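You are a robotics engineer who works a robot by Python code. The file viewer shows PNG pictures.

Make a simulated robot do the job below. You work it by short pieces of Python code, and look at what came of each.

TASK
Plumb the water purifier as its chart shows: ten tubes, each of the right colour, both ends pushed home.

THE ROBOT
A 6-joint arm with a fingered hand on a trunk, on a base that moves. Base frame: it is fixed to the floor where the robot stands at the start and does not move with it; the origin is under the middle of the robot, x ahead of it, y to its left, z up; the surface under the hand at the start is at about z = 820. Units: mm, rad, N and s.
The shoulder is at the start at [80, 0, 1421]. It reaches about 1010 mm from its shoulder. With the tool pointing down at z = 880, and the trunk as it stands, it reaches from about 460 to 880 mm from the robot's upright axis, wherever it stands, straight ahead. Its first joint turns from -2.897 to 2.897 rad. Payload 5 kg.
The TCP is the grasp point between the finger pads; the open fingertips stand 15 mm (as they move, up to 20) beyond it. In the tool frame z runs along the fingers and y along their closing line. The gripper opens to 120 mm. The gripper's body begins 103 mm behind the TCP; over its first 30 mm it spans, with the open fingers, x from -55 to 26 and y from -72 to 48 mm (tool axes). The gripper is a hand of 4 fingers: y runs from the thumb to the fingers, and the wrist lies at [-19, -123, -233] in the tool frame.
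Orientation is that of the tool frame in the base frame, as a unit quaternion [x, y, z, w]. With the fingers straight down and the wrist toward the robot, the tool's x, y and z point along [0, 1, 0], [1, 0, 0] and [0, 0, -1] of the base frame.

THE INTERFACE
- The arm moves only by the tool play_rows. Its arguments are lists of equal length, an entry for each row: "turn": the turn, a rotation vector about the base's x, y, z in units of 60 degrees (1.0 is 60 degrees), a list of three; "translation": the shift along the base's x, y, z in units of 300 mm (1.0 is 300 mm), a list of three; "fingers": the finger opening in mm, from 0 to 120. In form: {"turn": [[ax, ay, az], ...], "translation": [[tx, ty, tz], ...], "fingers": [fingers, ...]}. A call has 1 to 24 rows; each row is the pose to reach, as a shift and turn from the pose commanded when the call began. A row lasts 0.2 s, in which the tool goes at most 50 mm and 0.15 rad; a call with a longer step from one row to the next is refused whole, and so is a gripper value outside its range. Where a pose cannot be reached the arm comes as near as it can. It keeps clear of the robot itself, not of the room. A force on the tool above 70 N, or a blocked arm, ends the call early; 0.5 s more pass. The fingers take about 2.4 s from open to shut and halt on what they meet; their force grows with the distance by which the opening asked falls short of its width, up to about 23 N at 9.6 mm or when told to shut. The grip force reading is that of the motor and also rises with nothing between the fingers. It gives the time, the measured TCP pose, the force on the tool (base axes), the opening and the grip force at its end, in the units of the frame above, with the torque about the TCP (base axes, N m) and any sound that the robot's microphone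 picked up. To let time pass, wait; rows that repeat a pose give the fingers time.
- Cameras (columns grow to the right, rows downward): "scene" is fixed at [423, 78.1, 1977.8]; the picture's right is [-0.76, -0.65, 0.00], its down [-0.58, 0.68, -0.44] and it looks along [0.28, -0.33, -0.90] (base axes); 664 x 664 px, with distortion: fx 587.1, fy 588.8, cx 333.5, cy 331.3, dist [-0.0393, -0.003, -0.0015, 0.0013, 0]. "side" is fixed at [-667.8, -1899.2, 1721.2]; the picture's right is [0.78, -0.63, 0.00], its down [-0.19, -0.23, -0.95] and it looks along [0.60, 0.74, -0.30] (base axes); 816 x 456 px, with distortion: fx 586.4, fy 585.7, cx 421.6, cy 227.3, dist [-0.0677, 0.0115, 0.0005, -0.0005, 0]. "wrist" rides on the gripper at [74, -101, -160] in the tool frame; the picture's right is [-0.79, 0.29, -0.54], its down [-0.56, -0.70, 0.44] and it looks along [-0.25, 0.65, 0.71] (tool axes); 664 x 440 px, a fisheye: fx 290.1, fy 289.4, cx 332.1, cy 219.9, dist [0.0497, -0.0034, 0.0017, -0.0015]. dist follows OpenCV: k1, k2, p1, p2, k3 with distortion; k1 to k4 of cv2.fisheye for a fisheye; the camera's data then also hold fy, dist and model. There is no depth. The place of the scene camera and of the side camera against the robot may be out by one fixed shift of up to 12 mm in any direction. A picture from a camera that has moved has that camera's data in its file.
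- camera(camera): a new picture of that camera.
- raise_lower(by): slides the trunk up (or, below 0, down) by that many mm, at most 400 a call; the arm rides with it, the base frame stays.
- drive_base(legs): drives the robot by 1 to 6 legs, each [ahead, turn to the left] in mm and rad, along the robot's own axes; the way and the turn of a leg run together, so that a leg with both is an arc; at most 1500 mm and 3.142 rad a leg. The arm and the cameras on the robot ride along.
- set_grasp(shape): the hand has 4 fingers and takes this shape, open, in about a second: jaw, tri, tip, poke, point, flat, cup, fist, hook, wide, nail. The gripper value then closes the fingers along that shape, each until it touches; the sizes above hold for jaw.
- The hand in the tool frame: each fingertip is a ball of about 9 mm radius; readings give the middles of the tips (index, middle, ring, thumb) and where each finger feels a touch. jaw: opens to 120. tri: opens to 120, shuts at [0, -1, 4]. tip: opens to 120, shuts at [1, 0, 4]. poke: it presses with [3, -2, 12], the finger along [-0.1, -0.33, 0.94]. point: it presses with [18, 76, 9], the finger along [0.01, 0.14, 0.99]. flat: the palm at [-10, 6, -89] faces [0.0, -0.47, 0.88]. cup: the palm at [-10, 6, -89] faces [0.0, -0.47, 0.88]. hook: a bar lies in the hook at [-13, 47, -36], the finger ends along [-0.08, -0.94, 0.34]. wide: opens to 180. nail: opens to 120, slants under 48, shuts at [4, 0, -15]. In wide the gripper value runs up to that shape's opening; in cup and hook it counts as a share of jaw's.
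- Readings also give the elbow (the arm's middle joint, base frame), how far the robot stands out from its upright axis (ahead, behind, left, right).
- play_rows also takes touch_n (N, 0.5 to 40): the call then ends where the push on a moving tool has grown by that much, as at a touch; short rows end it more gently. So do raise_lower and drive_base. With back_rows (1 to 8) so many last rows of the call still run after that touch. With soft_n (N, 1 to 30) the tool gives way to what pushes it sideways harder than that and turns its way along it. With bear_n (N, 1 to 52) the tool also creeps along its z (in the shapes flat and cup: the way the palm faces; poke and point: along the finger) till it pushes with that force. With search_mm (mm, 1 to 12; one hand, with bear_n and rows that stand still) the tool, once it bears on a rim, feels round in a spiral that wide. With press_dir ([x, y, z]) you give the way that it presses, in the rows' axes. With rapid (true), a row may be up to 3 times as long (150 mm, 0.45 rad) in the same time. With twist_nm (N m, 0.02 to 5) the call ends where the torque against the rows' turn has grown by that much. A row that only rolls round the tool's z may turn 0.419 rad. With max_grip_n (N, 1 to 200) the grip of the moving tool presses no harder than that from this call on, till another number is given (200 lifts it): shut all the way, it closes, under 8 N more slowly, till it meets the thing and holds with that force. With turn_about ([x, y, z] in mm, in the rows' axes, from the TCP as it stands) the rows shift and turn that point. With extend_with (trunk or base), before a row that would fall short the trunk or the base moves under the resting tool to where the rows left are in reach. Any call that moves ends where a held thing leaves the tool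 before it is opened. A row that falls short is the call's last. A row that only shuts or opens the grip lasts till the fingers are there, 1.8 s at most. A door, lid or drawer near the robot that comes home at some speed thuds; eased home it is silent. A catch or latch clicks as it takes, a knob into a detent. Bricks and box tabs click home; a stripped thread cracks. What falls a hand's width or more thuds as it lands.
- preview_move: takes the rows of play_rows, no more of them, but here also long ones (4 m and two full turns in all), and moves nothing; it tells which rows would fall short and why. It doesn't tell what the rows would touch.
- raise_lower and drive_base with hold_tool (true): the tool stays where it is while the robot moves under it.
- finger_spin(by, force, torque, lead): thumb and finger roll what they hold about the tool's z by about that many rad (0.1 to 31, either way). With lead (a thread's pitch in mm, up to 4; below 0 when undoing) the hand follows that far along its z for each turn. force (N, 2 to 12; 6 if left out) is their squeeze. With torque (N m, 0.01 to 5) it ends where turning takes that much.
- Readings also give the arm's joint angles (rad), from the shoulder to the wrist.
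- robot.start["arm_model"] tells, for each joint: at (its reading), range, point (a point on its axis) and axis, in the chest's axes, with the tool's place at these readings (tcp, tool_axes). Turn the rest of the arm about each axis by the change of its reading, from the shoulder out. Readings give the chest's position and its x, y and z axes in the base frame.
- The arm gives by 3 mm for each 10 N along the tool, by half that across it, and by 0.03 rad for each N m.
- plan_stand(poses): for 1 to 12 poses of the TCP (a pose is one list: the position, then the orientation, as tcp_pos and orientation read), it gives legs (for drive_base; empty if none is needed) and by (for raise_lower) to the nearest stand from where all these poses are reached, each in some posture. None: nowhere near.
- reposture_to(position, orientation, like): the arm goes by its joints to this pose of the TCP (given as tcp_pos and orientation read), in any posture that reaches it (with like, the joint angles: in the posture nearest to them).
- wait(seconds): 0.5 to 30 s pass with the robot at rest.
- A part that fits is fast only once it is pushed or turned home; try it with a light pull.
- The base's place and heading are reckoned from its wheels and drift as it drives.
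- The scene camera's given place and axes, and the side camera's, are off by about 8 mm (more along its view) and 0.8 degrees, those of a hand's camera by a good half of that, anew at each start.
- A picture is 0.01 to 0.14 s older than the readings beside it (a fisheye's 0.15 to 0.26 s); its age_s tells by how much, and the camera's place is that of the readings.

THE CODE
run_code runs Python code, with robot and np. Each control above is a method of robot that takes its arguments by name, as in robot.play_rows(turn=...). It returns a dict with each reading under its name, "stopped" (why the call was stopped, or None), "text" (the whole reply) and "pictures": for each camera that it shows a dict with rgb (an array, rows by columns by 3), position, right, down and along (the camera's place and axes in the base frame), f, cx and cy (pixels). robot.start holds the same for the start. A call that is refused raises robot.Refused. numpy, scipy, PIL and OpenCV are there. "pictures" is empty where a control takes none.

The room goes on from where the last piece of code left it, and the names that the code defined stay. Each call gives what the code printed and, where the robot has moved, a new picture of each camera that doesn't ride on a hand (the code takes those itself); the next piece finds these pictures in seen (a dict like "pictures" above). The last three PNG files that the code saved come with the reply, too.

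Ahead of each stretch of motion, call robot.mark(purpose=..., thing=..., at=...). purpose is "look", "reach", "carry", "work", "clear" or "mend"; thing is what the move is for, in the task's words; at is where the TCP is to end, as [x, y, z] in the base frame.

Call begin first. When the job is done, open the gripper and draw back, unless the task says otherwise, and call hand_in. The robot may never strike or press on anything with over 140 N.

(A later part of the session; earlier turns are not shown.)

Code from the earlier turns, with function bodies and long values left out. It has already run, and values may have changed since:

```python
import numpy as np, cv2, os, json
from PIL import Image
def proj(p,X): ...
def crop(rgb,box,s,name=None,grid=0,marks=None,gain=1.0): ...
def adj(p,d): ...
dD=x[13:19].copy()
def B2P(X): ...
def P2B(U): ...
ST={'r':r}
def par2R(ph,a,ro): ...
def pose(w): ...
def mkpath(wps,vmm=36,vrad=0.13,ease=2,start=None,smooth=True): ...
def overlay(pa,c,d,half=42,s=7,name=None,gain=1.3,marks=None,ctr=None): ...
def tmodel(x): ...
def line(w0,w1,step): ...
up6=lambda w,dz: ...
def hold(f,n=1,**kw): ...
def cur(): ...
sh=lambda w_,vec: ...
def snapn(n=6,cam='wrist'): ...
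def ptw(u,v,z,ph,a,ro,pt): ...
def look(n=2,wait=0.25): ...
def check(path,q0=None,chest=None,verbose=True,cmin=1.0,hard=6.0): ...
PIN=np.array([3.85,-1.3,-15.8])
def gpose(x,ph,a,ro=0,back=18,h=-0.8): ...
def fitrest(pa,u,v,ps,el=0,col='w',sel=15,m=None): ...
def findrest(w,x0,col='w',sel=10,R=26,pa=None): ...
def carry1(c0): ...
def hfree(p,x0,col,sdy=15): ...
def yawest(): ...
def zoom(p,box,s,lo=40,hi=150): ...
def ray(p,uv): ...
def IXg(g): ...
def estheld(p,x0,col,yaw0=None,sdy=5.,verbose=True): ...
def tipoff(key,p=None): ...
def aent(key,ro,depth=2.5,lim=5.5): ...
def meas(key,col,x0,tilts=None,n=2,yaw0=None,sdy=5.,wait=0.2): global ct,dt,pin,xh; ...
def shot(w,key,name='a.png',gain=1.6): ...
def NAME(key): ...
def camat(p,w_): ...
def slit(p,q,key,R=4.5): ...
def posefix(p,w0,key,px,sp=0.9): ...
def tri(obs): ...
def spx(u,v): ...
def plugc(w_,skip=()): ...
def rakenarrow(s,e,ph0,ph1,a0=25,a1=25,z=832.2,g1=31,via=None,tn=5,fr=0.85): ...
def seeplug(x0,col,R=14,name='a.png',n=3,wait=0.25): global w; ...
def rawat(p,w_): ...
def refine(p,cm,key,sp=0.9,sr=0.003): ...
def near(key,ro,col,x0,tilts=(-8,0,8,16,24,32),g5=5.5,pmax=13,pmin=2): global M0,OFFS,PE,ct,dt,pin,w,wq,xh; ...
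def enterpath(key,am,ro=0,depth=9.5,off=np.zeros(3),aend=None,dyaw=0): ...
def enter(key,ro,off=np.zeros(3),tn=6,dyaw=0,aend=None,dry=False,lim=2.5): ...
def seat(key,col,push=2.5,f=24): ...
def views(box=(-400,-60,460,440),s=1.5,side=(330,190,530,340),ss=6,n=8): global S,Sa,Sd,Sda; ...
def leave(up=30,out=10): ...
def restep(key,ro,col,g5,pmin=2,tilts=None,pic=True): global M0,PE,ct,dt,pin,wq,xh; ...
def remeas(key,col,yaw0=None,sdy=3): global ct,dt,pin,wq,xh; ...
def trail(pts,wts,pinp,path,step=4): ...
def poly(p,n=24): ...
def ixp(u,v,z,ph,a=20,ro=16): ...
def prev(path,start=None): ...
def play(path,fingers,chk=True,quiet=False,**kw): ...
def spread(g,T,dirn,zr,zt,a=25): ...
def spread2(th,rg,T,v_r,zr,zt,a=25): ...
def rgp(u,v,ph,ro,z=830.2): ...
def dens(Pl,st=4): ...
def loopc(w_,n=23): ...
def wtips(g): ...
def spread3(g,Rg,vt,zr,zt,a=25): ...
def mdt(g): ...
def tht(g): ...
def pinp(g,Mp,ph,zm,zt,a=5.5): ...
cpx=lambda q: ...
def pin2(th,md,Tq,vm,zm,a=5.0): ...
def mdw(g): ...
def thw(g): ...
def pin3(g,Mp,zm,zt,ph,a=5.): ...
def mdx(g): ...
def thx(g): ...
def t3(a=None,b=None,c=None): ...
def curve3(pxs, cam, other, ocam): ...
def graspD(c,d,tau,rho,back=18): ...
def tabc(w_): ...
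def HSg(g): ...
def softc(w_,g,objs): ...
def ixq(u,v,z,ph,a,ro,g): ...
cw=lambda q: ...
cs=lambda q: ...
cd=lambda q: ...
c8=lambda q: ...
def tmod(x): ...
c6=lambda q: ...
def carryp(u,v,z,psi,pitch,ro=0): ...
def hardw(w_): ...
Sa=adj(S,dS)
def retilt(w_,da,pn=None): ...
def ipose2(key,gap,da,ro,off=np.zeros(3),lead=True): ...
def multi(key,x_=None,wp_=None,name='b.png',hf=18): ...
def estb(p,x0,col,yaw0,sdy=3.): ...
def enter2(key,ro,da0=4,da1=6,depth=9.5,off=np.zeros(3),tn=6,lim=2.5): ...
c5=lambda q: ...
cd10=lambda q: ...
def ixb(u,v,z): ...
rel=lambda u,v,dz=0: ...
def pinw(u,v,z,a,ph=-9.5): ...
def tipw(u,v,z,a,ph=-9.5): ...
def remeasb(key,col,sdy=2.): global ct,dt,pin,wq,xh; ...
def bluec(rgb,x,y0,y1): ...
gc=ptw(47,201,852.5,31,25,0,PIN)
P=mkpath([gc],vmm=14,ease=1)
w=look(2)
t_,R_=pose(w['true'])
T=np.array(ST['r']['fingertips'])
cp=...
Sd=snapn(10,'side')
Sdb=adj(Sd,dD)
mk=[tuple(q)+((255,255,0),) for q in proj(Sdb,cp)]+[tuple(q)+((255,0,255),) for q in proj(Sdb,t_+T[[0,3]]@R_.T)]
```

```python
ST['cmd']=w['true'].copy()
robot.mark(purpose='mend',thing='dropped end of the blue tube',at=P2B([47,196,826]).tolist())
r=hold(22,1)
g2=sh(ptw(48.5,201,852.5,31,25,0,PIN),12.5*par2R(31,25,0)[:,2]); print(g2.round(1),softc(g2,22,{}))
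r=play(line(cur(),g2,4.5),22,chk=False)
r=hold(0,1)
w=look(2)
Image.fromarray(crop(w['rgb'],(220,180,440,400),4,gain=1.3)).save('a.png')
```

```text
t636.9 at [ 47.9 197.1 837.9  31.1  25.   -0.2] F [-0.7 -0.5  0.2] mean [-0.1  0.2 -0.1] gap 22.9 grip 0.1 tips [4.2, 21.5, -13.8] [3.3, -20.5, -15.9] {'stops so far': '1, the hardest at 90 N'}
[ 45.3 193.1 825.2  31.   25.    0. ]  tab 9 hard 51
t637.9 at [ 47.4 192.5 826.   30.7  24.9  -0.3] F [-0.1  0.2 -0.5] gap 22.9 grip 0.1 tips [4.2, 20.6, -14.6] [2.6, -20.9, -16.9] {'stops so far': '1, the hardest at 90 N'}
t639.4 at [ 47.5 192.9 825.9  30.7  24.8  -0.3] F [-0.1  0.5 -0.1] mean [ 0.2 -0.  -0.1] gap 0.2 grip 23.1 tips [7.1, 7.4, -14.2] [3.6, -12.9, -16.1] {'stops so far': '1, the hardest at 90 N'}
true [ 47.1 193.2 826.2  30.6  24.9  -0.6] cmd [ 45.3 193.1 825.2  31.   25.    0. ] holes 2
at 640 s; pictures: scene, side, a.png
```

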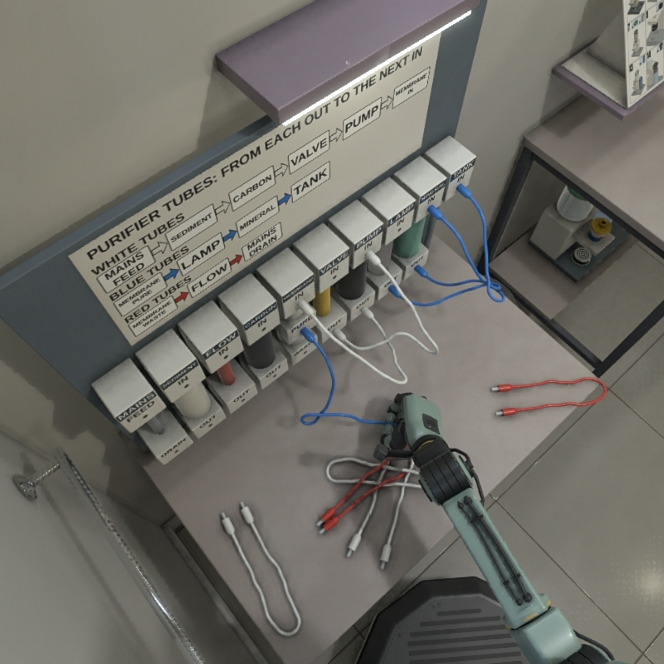

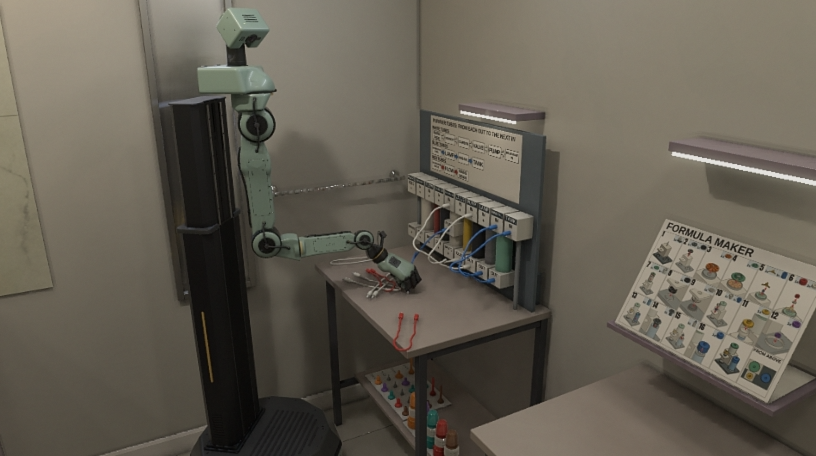

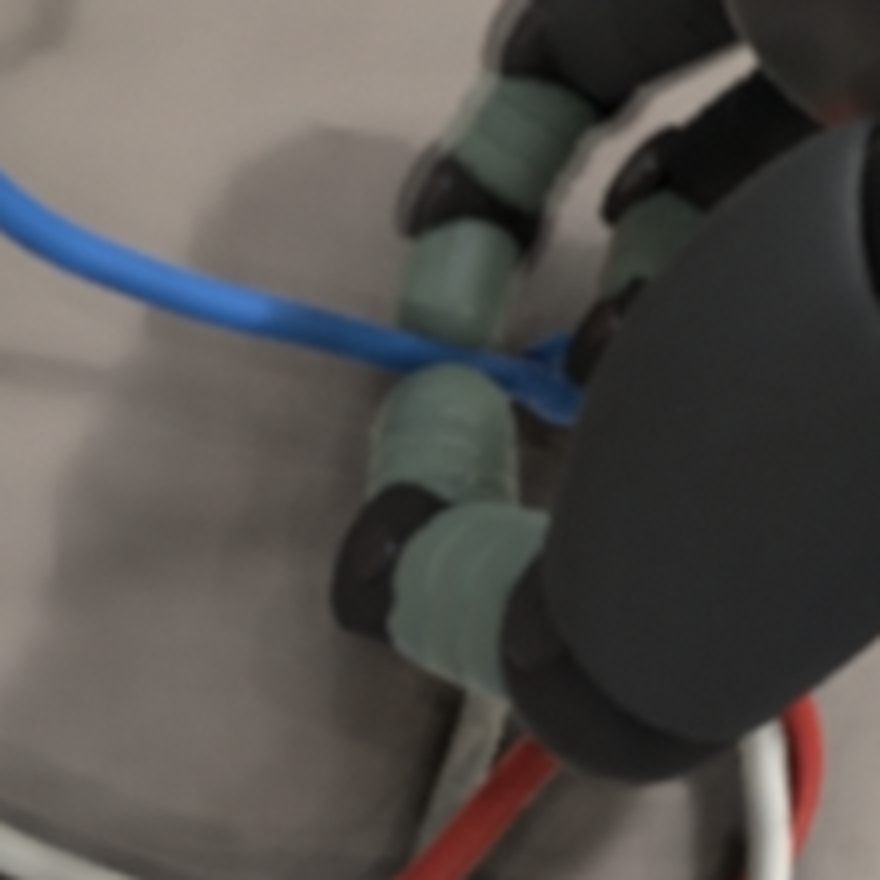

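```python
ST['cmd']=w['true'].copy()
robot.mark(purpose='mend',thing='dropped end of the blue tube',at=P2B([-140,110,835]).tolist())
c0=cur(); a1=c0+[-3,-6,42,-3,-8,0]
r=play(mkpath([a1],vmm=16,ease=1),0,chk=False)
w=look(2); print(r.get('touch'))
Image.fromarray(crop(w['rgb'],(60,100,500,420),2.6,gain=1.3)).save('a.png')
Sd=snapn(6,'side'); Image.fromarray(crop(Sd['rgb'],(365,225,465,310),10,gain=1.7)).save('b.png')
```

```text
t641.1 at [ 45.4 185.2 868.7  27.6  16.8  -0.6] F [-0.8  0.3  0. ] gap 0.2 grip 23.5 tips [5.3, 5.9, -15.6] [4.3, -11.4, -16.8] {'stops so far': '1, the hardest at 90 N'}
true [ 44.5 186.8 867.5  27.5  17.1  -0.5] cmd [ 44.1 187.2 868.2  27.6  16.9  -0.6] holes 2
None
at 641 s; pictures: scene, side, a.png, b.png
```

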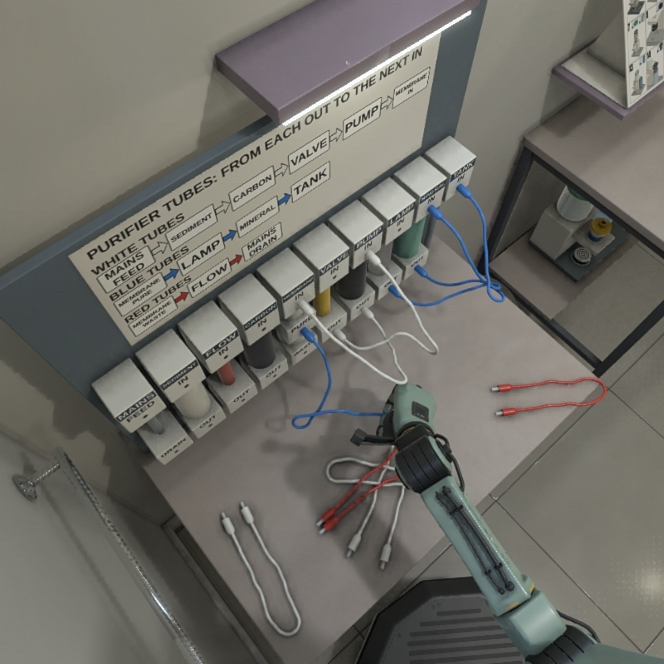

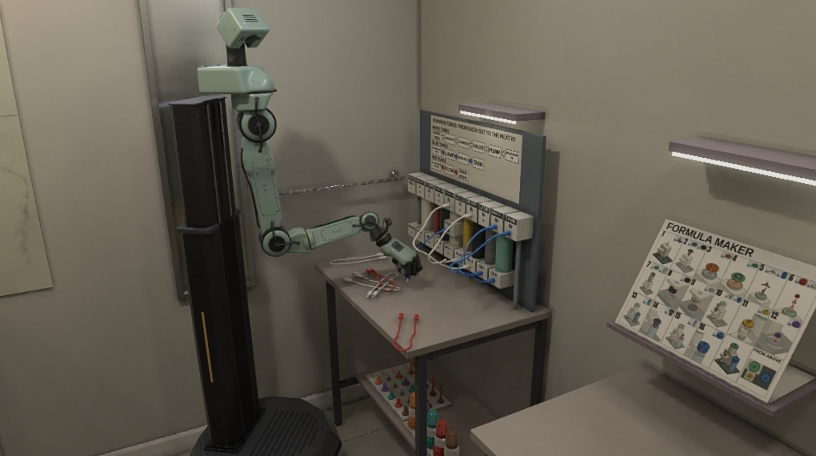

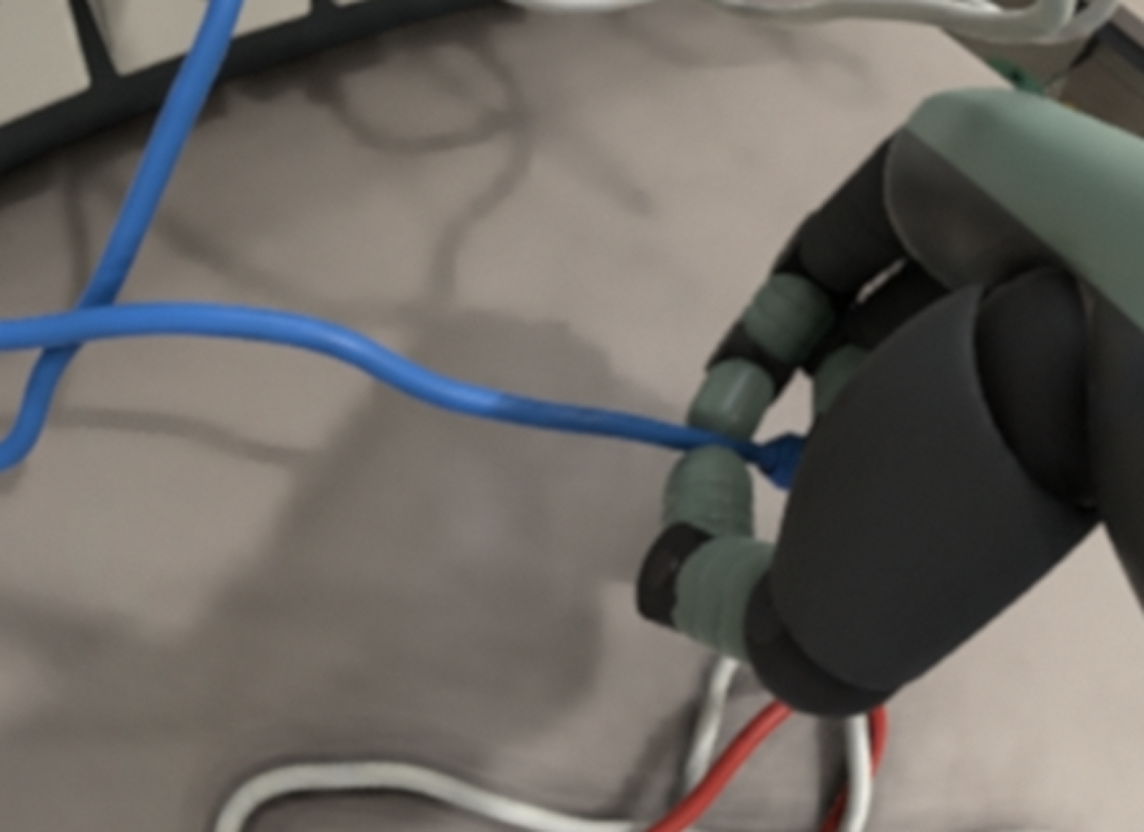

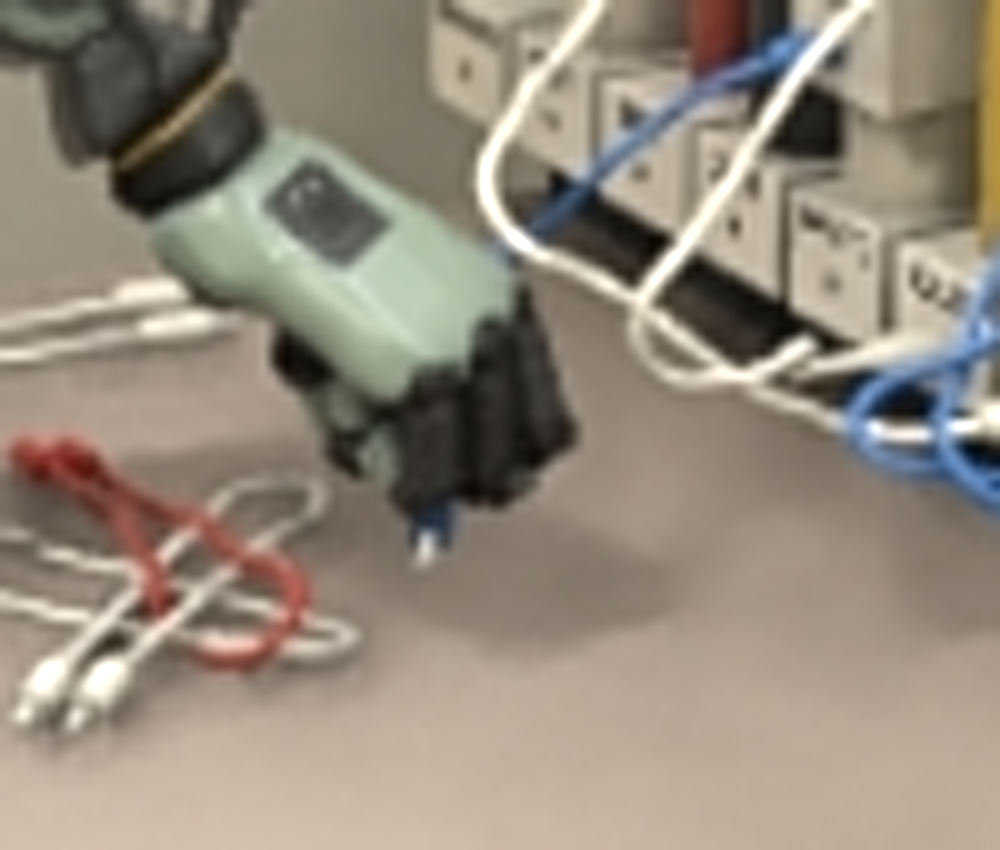

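```python
ST['cmd']=w['true'].copy()
wp=[ptw(10,225,905,15,15,0,PIN),ptw(-100,235,905,-15,15,0,PIN),ptw(-180,165,895,-35,15,0,PIN),ptw(-180,122,858,-38,15,4,PIN)]
P=mkpath(wp,vmm=26,ease=2); check(P); prev(P)
r=play(P,0)
w=look(2); print(r.get('touch'))
Image.fromarray(crop(w['rgb'],(60,60,560,420),2.4,gain=1.3)).save('a.png')
views((-400,-20,160,440),1.8,side=(320,200,480,310),ss=7,n=6)
```

```text
rows 14 ik True margin (0.0, 4, 8) hard (40.5, 0, 'front', 13) fingers (25.6, 16, 'table', 13) dq 0.19 q_end [-0.26  0.71  0.63 -0.47 -1.75  2.74]
every row is in reach
fingertips at the last pose, as now bent (base frame): [[669.0, -55.0, 858.0], [652.0, -30.0, 906.0], [637.0, -12.0, 909.0], [680.0, -41.0, 860.0]]
rows 14 ik True margin (0.0, 4, 8) hard (40.5, 0, 'front', 13) fingers (25.6, 16, 'table', 13) dq 0.19 q_end [-0.26  0.71  0.63 -0.47 -1.75  2.74]
Traceback (most recent call last):
  File "code323", line 4, in <module>
    r=play(P,0)
  File "code224", line 7, in play
    r=_play1(path,fingers,chk=chk,quiet=quiet,**kw)
  File "code135", line 3, in play
    r=_play0(path,fingers,chk=chk,quiet=quiet,**kw)
  File "code27", line 10, in play
    if not ok: raise RuntimeError('path check failed')
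               ^^^^^^^^^^^^^^^^^^^^^^^^^^^^^^^^^^^^^^^
RuntimeError: path check failed
at 641 s; pictures: scene, side
```

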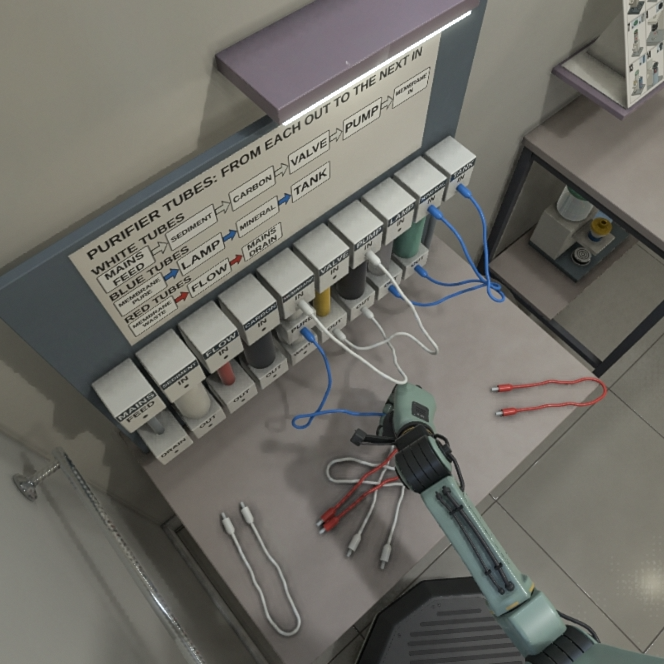

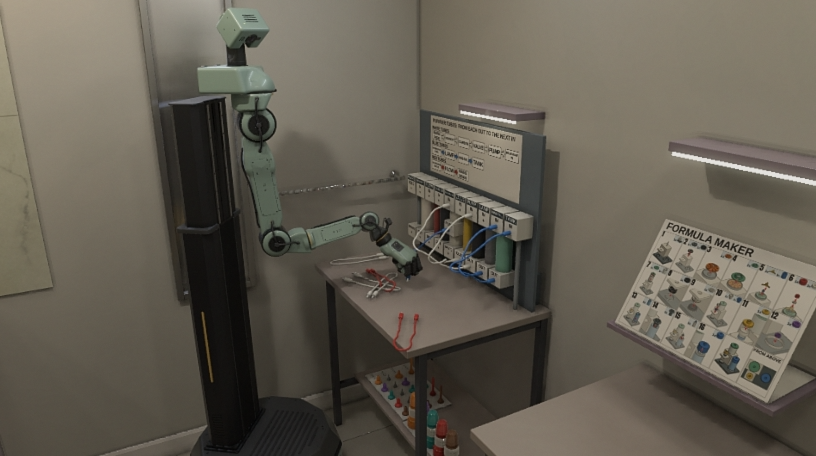

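```python
best=None
for vv in (235,205):
  for a in (15,24):
    for ro in (0,-10):
      for zz in (905,890):
        wp=[ptw(10,vv-15,zz,18,a,ro/2,PIN),ptw(-95,vv,zz,-8,a,ro,PIN),ptw(-175,vv-65,zz-8,-28,a,ro/2,PIN),ptw(-180,122,858,-36,17,4,PIN)]
        P=mkpath(wp,vmm=26,ease=2); print(vv,a,ro,zz,end=' '); check(P)
```

```text
235 15 0 905 rows 14 ik True margin (0.04, 4, 9) hard (48.0, 0, 'front', 13) fingers (25.5, 16, 'table', 13) dq 0.19 q_end [-0.27  0.68  0.69 -0.51 -1.75  2.72]
235 15 0 890 rows 14 ik True margin (0.08, 4, 9) hard (48.0, 0, 'front', 13) fingers (25.5, 16, 'table', 13) dq 0.19 q_end [-0.27  0.68  0.69 -0.51 -1.75  2.72]
235 15 -10 905 rows 14 ik True margin (0.02, 4, 8) hard (46.8, 2, 'bar', 10) fingers (25.5, 16, 'table', 13) dq 0.17 q_end [-0.27  0.68  0.69 -0.51 -1.75  2.72]
235 15 -10 890 rows 14 ik True margin (0.05, 4, 9) hard (48.0, 0, 'front', 13) fingers (25.5, 16, 'table', 13) dq 0.18 q_end [-0.27  0.68  0.69 -0.51 -1.75  2.72]
235 24 0 905 rows 14 ik True margin (0.11, 4, 9) hard (48.0, 0, 'front', 13) fingers (25.5, 16, 'table', 13) dq 0.20 q_end [-0.27  0.68  0.69 -0.51 -1.75  2.72]
235 24 0 890 rows 14 ik True margin (0.14, 4, 10) hard (48.0, 0, 'front', 13) fingers (25.5, 16, 'table', 13) dq 0.20 q_end [-0.27  0.68  0.69 -0.51 -1.75  2.72]
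235 24 -10 905 rows 14 ik True margin (0.08, 4, 9) hard (43.2, 2, 'bar', 10) fingers (25.5, 16, 'table', 13) dq 0.21 q_end [-0.27  0.68  0.69 -0.51 -1.75  2.72]
235 24 -10 890 rows 14 ik True margin (0.11, 4, 9) hard (48.0, 0, 'front', 13) fingers (25.5, 16, 'table', 13) dq 0.23 q_end [-0.27  0.68  0.69 -0.51 -1.75  2.72]
205 15 0 905 rows 13 ik True margin (0.09, 4, 8) hard (48.0, 0, 'front', 12) fingers (25.5, 16, 'table', 12) dq 0.20 q_end [-0.27  0.68  0.69 -0.51 -1.75  2.72]
205 15 0 890 rows 13 ik True margin (0.12, 4, 9) hard (48.0, 0, 'front', 12) fingers (25.5, 16, 'table', 12) dq 0.20 q_end [-0.27  0.68  0.69 -0.51 -1.75  2.72]
205 15 -10 905 rows 13 ik True margin (0.07, 4, 8) hard (48.0, 0, 'front', 12) fingers (25.5, 16, 'table', 12) dq 0.18 q_end [-0.27  0.68  0.69 -0.51 -1.75  2.72]
205 15 -10 890 rows 13 ik True margin (0.1, 4, 8) hard (48.0, 0, 'front', 12) fingers (25.5, 16, 'table', 12) dq 0.19 q_end [-0.27  0.68  0.69 -0.51 -1.75  2.72]
205 24 0 905 rows 13 ik True margin (0.15, 4, 9) hard (48.0, 0, 'front', 12) fingers (25.5, 16, 'table', 12) dq 0.22 q_end [-0.27  0.68  0.69 -0.51 -1.75  2.72]
205 24 0 890 rows 13 ik True margin (0.18, 4, 9) hard (48.0, 0, 'front', 12) fingers (25.5, 16, 'table', 12) dq 0.22 q_end [-0.27  0.68  0.69 -0.51 -1.75  2.72]
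205 24 -10 905 rows 13 ik True margin (0.13, 4, 8) hard (44.5, 2, 'bar', 9) fingers (25.5, 16, 'table', 12) dq 0.23 q_end [-0.27  0.68  0.69 -0.51 -1.75  2.72]
205 24 -10 890 rows 13 ik True margin (0.16, 4, 8) hard (48.0, 0, 'front', 12) fingers (25.5, 16, 'table', 12) dq 0.24 q_end [-0.27  0.68  0.69 -0.51 -1.75  2.72]
at 641 s; pictures: none, as the robot has not moved
```

```python
vv,a,ro,zz=205,22,0,903
wp=[ptw(10,vv-10,zz,18,a,0,PIN),ptw(-95,vv,zz,-8,a,ro,PIN),ptw(-175,vv-60,zz-8,-28,a,0,PIN),ptw(-180,122,860,-36,17,4,PIN)]
P=mkpath(wp,vmm=26,ease=2)
r=play(P,0)
w=look(2); print(r.get('touch'))
Image.fromarray(crop(w['rgb'],(60,60,560,420),2.4,gain=1.3)).save('a.png')
views((-400,-20,160,440),1.8,side=(320,200,480,310),ss=7,n=6)
```

```text
rows 13 ik True margin (0.13, 4, 9) hard (48.0, 0, 'front', 12) fingers (27.5, 16, 'table', 12) dq 0.21 q_end [-0.27  0.67  0.7  -0.51 -1.76  2.72]
t644.1 at [-178.8  120.8  844.9  -35.8   16.7    4.2] F [ 0.4  0.5 -0.2] gap 0.2 grip 22.7 tips [5.3, 5.9, -15.6] [3.0, -11.9, -16.7] {'stops so far': '1, the hardest at 90 N'}
true [-179.3  122.9  844.9  -35.7   16.6    3.8] cmd [-179.3  121.3  843.7  -36.    17.     4. ] holes 3
None
at 644 s; pictures: scene, side, a.png, b.png, c.png
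```

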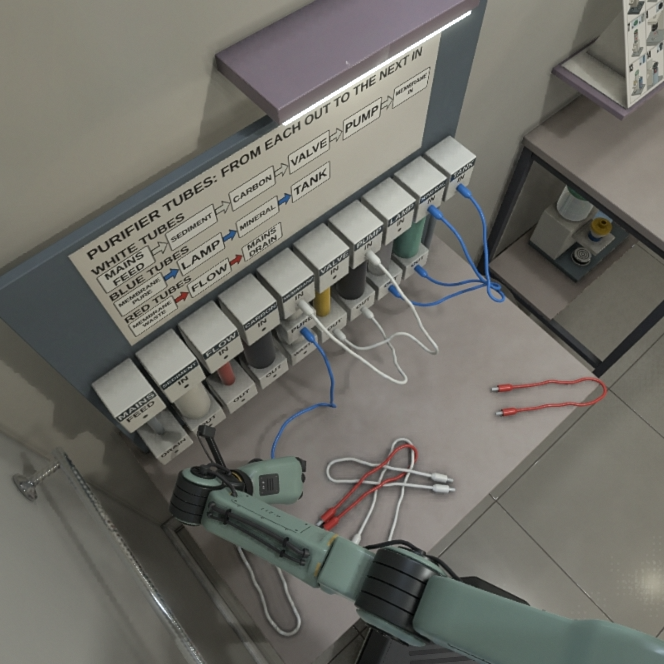

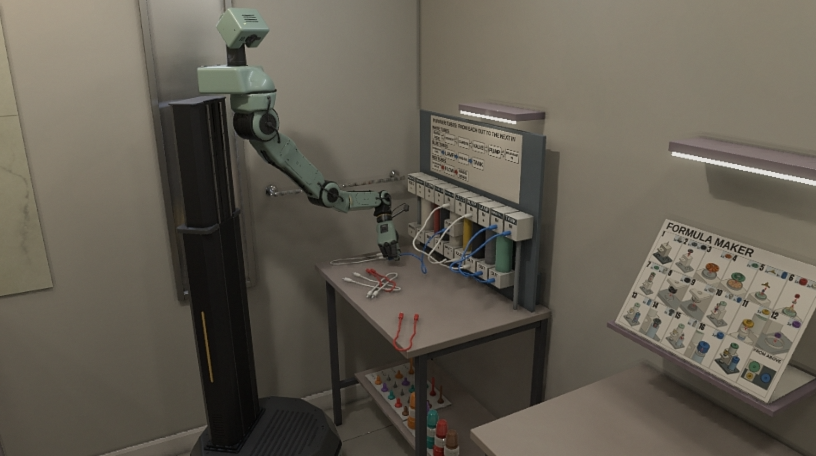

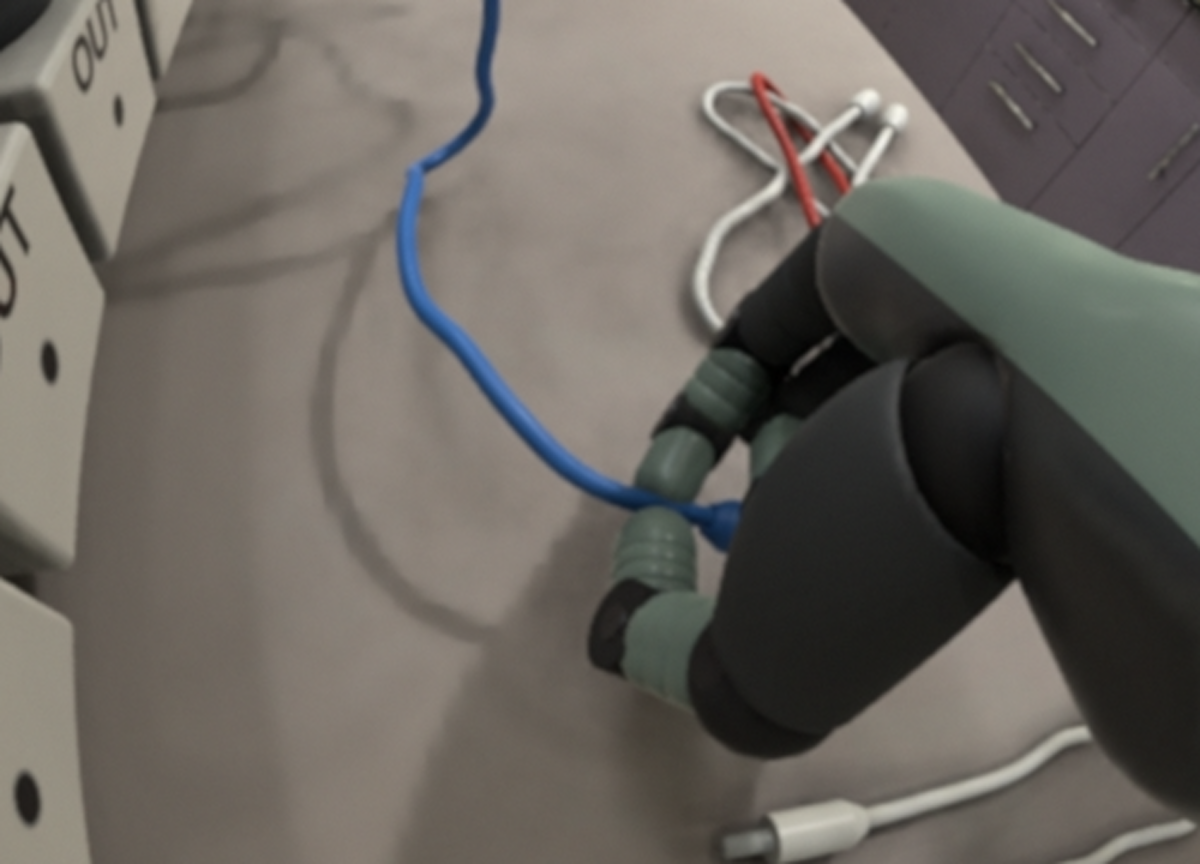

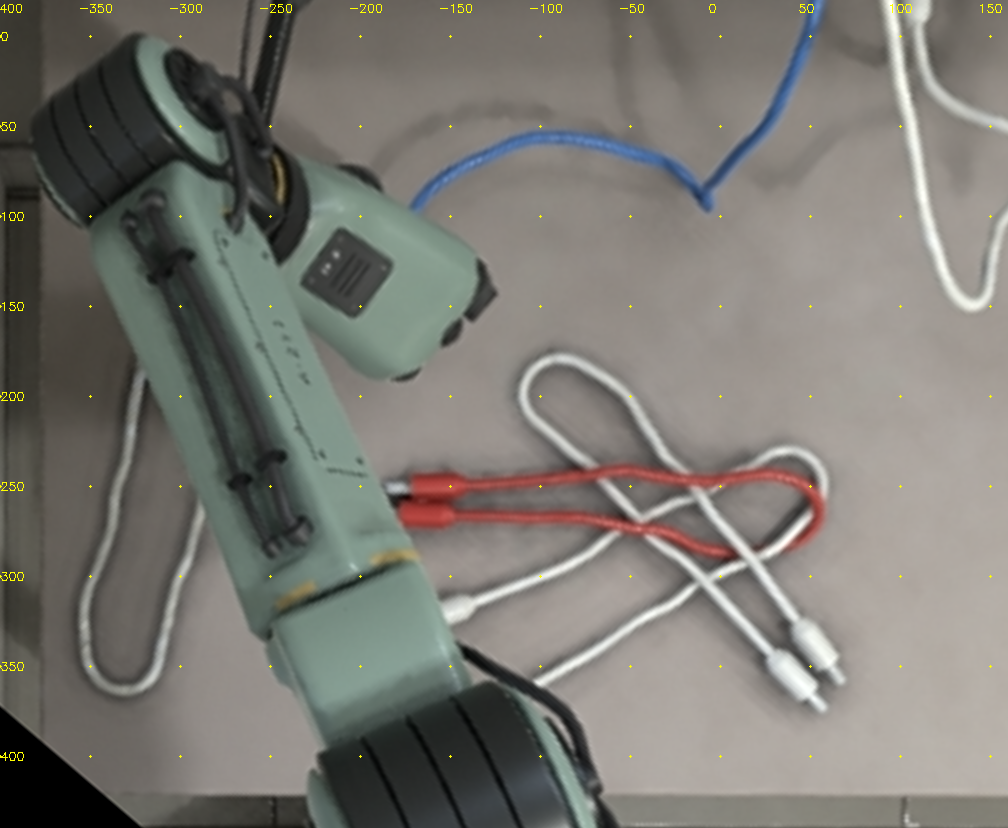

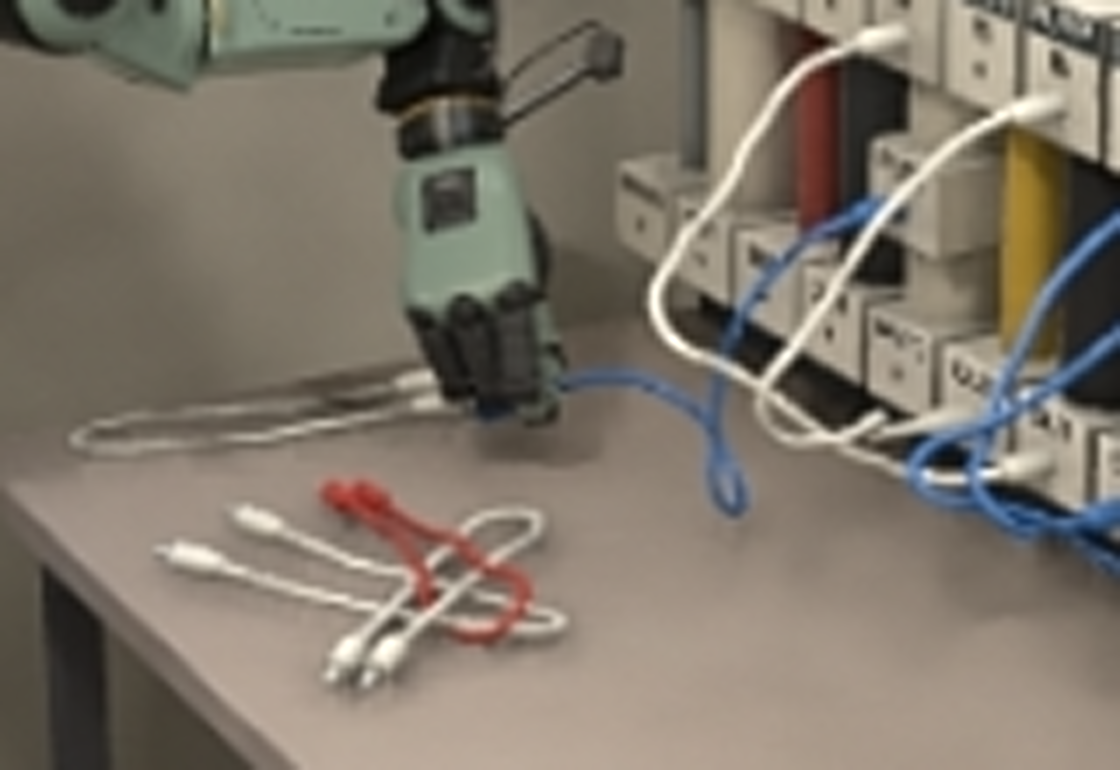

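```python
ST['cmd']=w['true'].copy()
g3=ptw(-174,128,838,-37,12,2,PIN); print(softc(g3,30,{}))
r=play(mkpath([g3],vmm=12,ease=1),0,chk=False)
robot.mark(purpose='clear',thing='dropped end of the blue tube',at=P2B(up6(g3,70)[:3]).tolist())
r=hold(38,1)
r=play(mkpath([up6(g3,25),g3+[-5,25,75,25,8,0]],vmm=20,ease=1),38)
w=look(2)
Image.fromarray(crop(w['rgb'],(60,60,560,420),2.4,gain=1.3)).save('a.png')
views((-400,-20,160,440),1.8,side=(320,200,480,310),ss=7,n=6)
```

```text
tab 6 hard 37
t645.3 at [-173.6  127.3  820.5  -36.9   12.2    2.6] F [-0.7 -0.5 -0.1] gap 0.2 grip 22.8 tips [5.3, 5.9, -15.6] [3.0, -11.9, -16.7] {'stops so far': '1, the hardest at 90 N'}
t646.3 at [-173.7  127.   820.8  -36.9   12.2    2.6] F [ 0.  -0.7 -0.6] mean [-0.2 -0.  -0.3] gap 38.2 grip 0.1 tips [2.9, 29.2, -14.3] [3.4, -29.0, -16.3] {'stops so far': '1, the hardest at 90 N'}
rows 6 ik True margin (0.14, 4, 3) hard (38.5, 0, 'front', 0) fingers (15.5, 16, 'table', 0) dq 0.23 q_end [-0.34  0.35  1.37 -0.7  -1.84  2.22]
t648.1 at [-177.5  150.9  895.8  -12.    20.     2.6] F [ 0.5 -0.3  0.5] gap 38.7 grip 0.0 tips [2.9, 29.2, -14.3] [3.4, -29.0, -16.3] {'stops so far': '1, the hardest at 90 N'}
true [-178.5  152.8  896.3  -12.3   19.7    2. ] cmd [-178.7  153.8  896.7  -12.    20.     2. ] holes 4
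at 648 s; pictures: scene, side, a.png, b.png, c.png
```

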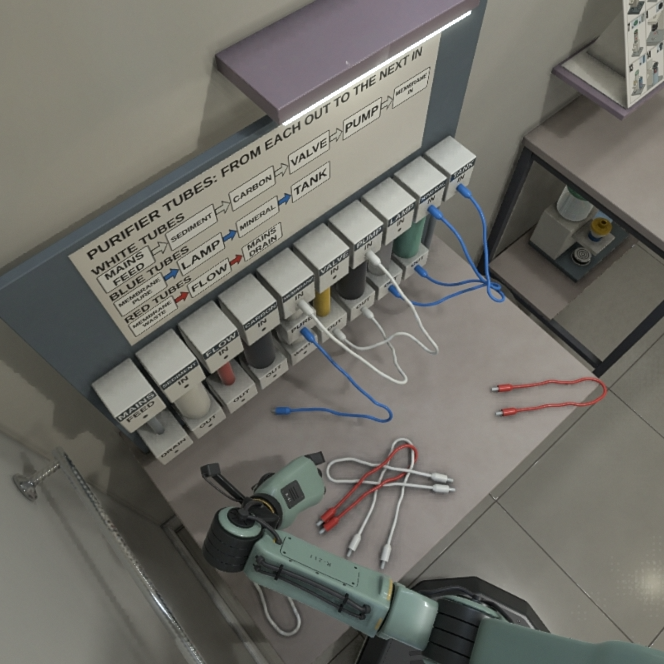

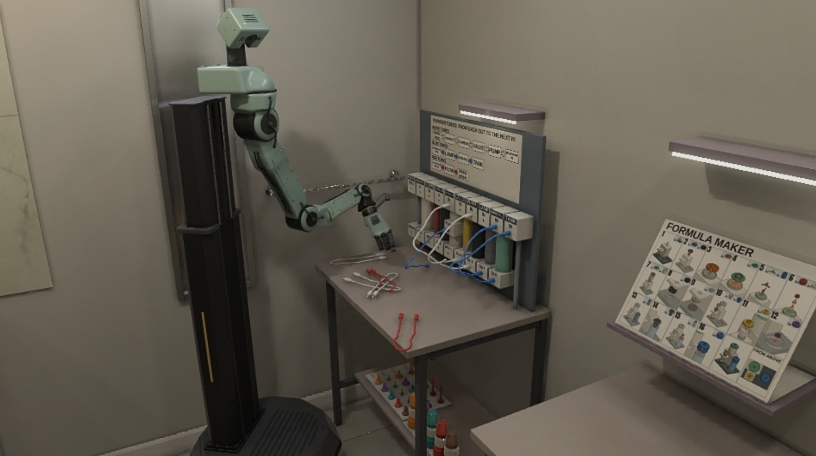

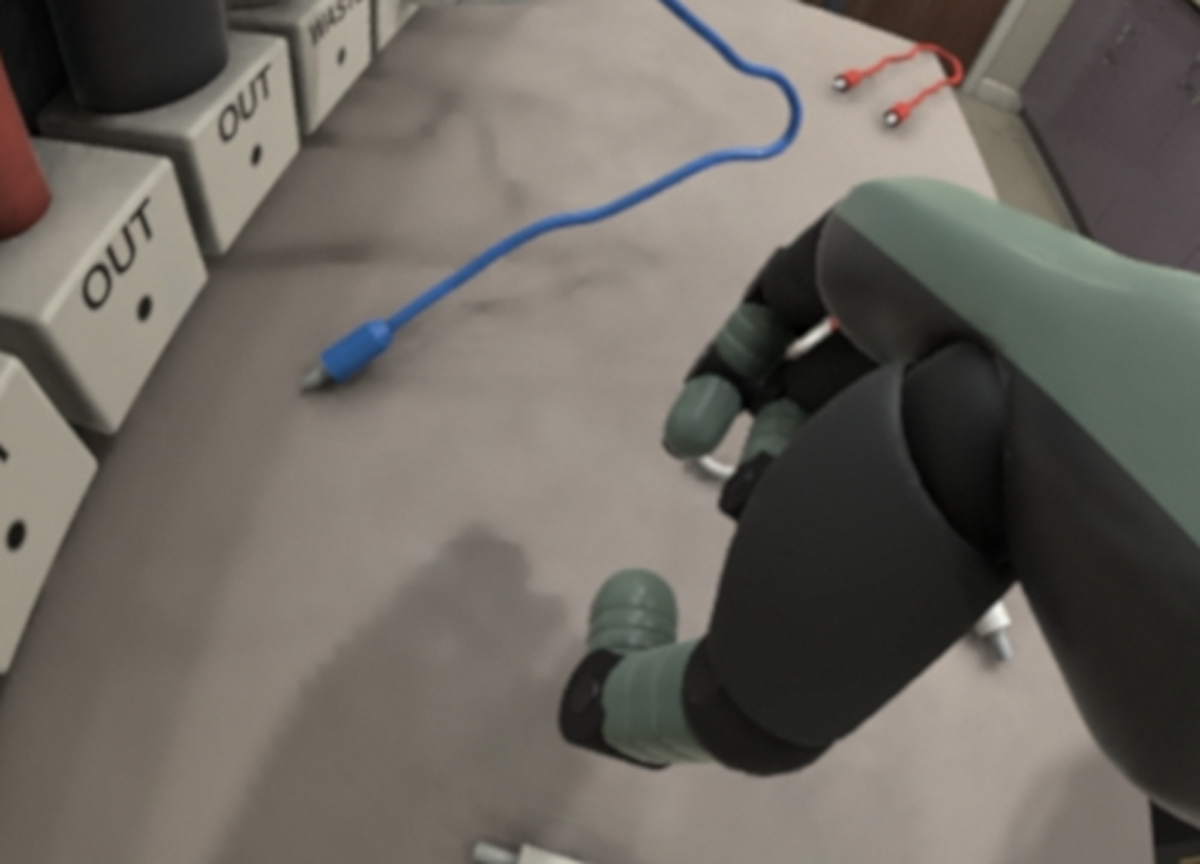

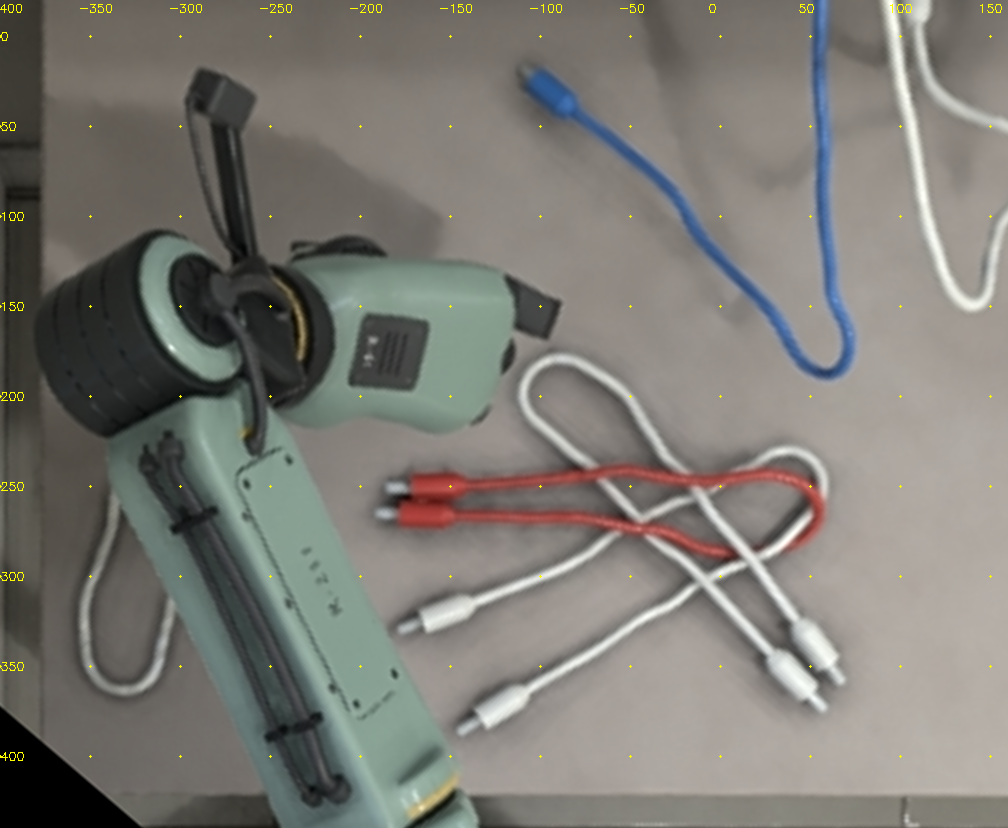

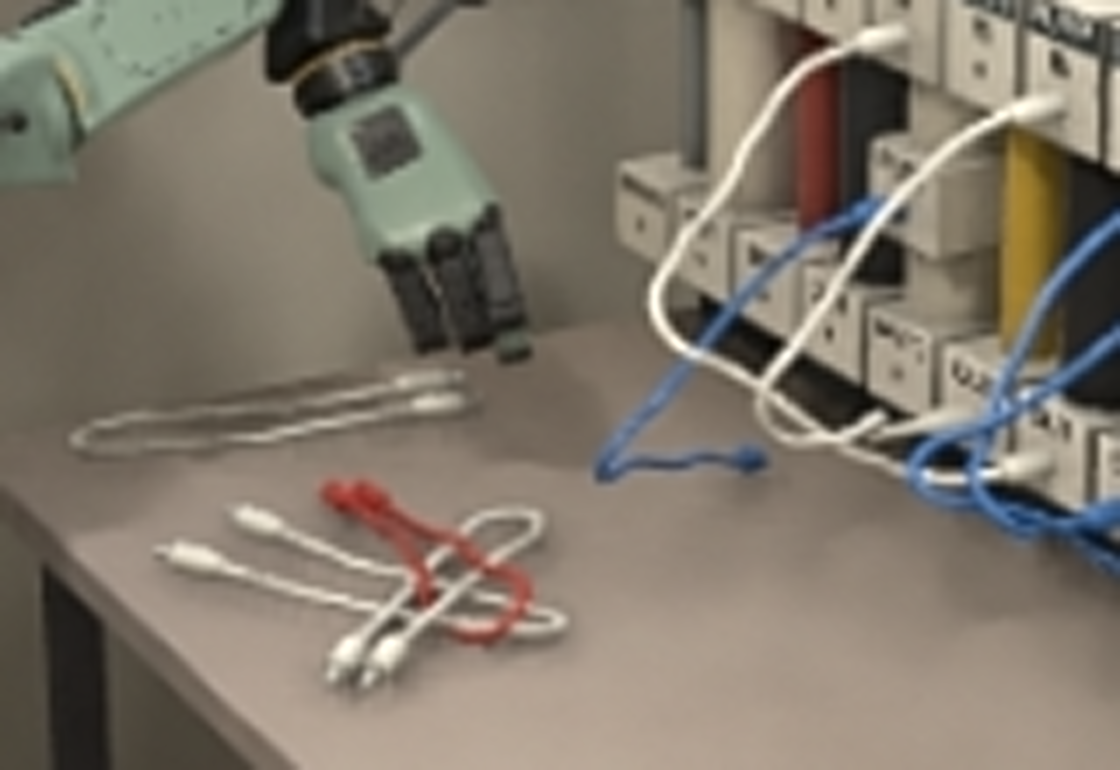

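```python
xs,inf=fitrest(Sa,-104,24,48,-15,col='b'); print(xs.round(1),inf['rms'],inf['W'])
xw=findrest(w,xs,col='b',sel=10,R=14)
overlay(w['cam'],*tmodel(xw),name='a.png',gain=1.6,half=40,s=8)
import io,contextlib
for ph in (xw[3]-8,xw[3]-16):
  for a in (10,20,30):
    for ro in (-20,-10,0,10,20):
        with contextlib.redirect_stdout(io.StringIO()): g=gpose(xw,ph,a,ro,back=18,h=0)
        print(round(ph),a,ro,softc(g,24,{}),'|',softc(g,36,{}))
```

```text
[-101.2   25.   827.    43.6  -18.1] 0.55 29.0
plug [-102.3   25.2  827.4   43.7  -20.8] score 23.8 0.46 66.0
36 10 -20  tab -11 hard 33 |  tab -12 hard 33
36 10 -10  tab -4 hard 25 |  tab -4 hard 25
36 10 0  tab 2 hard 17 |  tab 2 hard 17
36 10 10  tab -3 hard 10 |  tab -4 hard 10
36 10 20  tab -10 hard 3 |  tab -11 hard 3
36 20 -20  tab -12 hard 43 |  tab -12 hard 43
36 20 -10  tab -5 hard 35 |  tab -5 hard 35
36 20 0  tab 2 hard 28 |  tab 2 hard 28
36 20 10  tab -4 hard 21 |  tab -4 hard 21
36 20 20  tab -11 hard 14 |  tab -11 hard 14
36 30 -20  tab -13 hard 43 |  tab -13 hard 43
36 30 -10  tab -6 hard 41 |  tab -6 hard 41
36 30 0  tab 1 hard 37 |  tab 1 hard 37
36 30 10  tab -4 hard 31 |  tab -4 hard 31
36 30 20  tab -11 hard 25 |  tab -12 hard 25
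28 10 -20  tab -11 hard 34 |  tab -12 hard 34
28 10 -10  tab -4 hard 28 |  tab -4 hard 28
28 10 0  tab 2 hard 21 |  tab 2 hard 21
28 10 10  tab -3 hard 16 |  tab -4 hard 16
28 10 20  tab -10 hard 10 |  tab -11 hard 10
28 20 -20  tab -12 hard 45 |  tab -12 hard 45
28 20 -10  tab -5 hard 39 |  tab -5 hard 39
28 20 0  tab 2 hard 33 |  tab 2 hard 33
28 20 10  tab -4 hard 27 |  tab -4 hard 27
28 20 20  tab -11 hard 22 |  tab -11 hard 22
28 30 -20  tab -13 hard 43 |  tab -13 hard 43
28 30 -10  tab -6 hard 41 |  tab -6 hard 41
28 30 0  tab 1 hard 37 |  tab 1 hard 37
28 30 10  tab -4 hard 33 |  tab -4 hard 33
28 30 20  tab -11 hard 27 |  tab -12 hard 27
at 648 s; pictures: a.png
```

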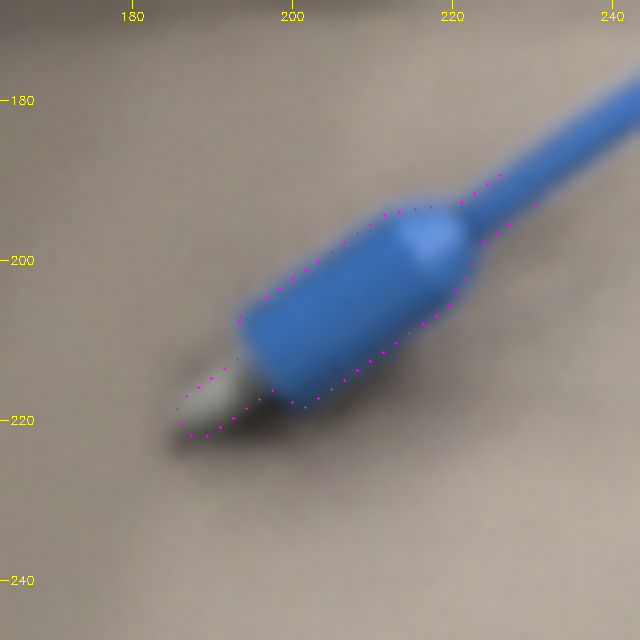

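```python
ST['cmd']=w['true'].copy()
g=gpose(xw,36,7,0,back=18,h=0); R_=par2R(*g[3:]); pre=sh(g,-16*R_[:,2])
P=mkpath([[-125,95,885,20,14,0],sh(g,-45*R_[:,2])+[-3,10,0,0,2,0],pre],vmm=26); check(P); check(line(pre,g,4)); prev(P)
print(softc(pre,30,{}),softc(g,26,{}))
robot.mark(purpose='reach',thing='free end of the blue tube',at=P2B(g[:3]).tolist())
r=play(P,np.linspace(38,30,len(P)).round(0).tolist())
x1=seeplug(xw,'b')
```

```text
g [-88.5  38.2 817.7  36.    7.    0. ] in-hand tilt 28.0 yaw -7.1
rows 10 ik True margin (0.19, 4, 0) hard (15.6, 9, 'front', 9) fingers (3.9, 15, 'front', 9) dq 0.15 q_end [-0.02  0.43  1.1  -0.56 -1.17  1.27]
rows 4 ik True margin (0.85, 4, 0) hard (14.1, 9, 'front', 3) fingers (4.1, 14, 'table', 3) dq 0.95 q_end [-0.02  0.45  1.03 -0.58 -1.12  1.3 ]
every row is in reach
fingertips at the last pose, as now bent (base frame): [[757.0, -176.0, 847.0], [724.0, -156.0, 887.0], [702.0, -163.0, 894.0], [729.0, -125.0, 850.0]]
 tab 19 hard 16  tab 3 hard 14
rows 10 ik True margin (0.19, 4, 0) hard (15.6, 9, 'front', 9) fingers (3.9, 15, 'front', 9) dq 0.15 q_end [-0.02  0.43  1.1  -0.56 -1.17  1.27]
t650.7 at [-85.6  38.8 833.1  36.2   7.3   0.5] F [-0.1 -0.2 -0.7] gap 30.4 grip 0.0 tips [4.2, 23.9, -15.1] [2.5, -25.2, -16.5] {'stops so far': '1, the hardest at 90 N'}
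true [-89.3  40.2 832.5  36.7   7.6   0.8] cmd [-87.4  39.7 833.6  36.    7.    0. ] holes 2
tips [array([-71.2,  24. , 847.7]), array([-109.5,   54.9,  849.5])]
plug [-101.    25.   827.7   44.5  -22.1] score 26.4 0.66 102.0
in tool (back,y,h,tilt,yaw) [23.8  3.9 12.8 30.  -6.9]
at 651 s; pictures: scene, side, a.png
```

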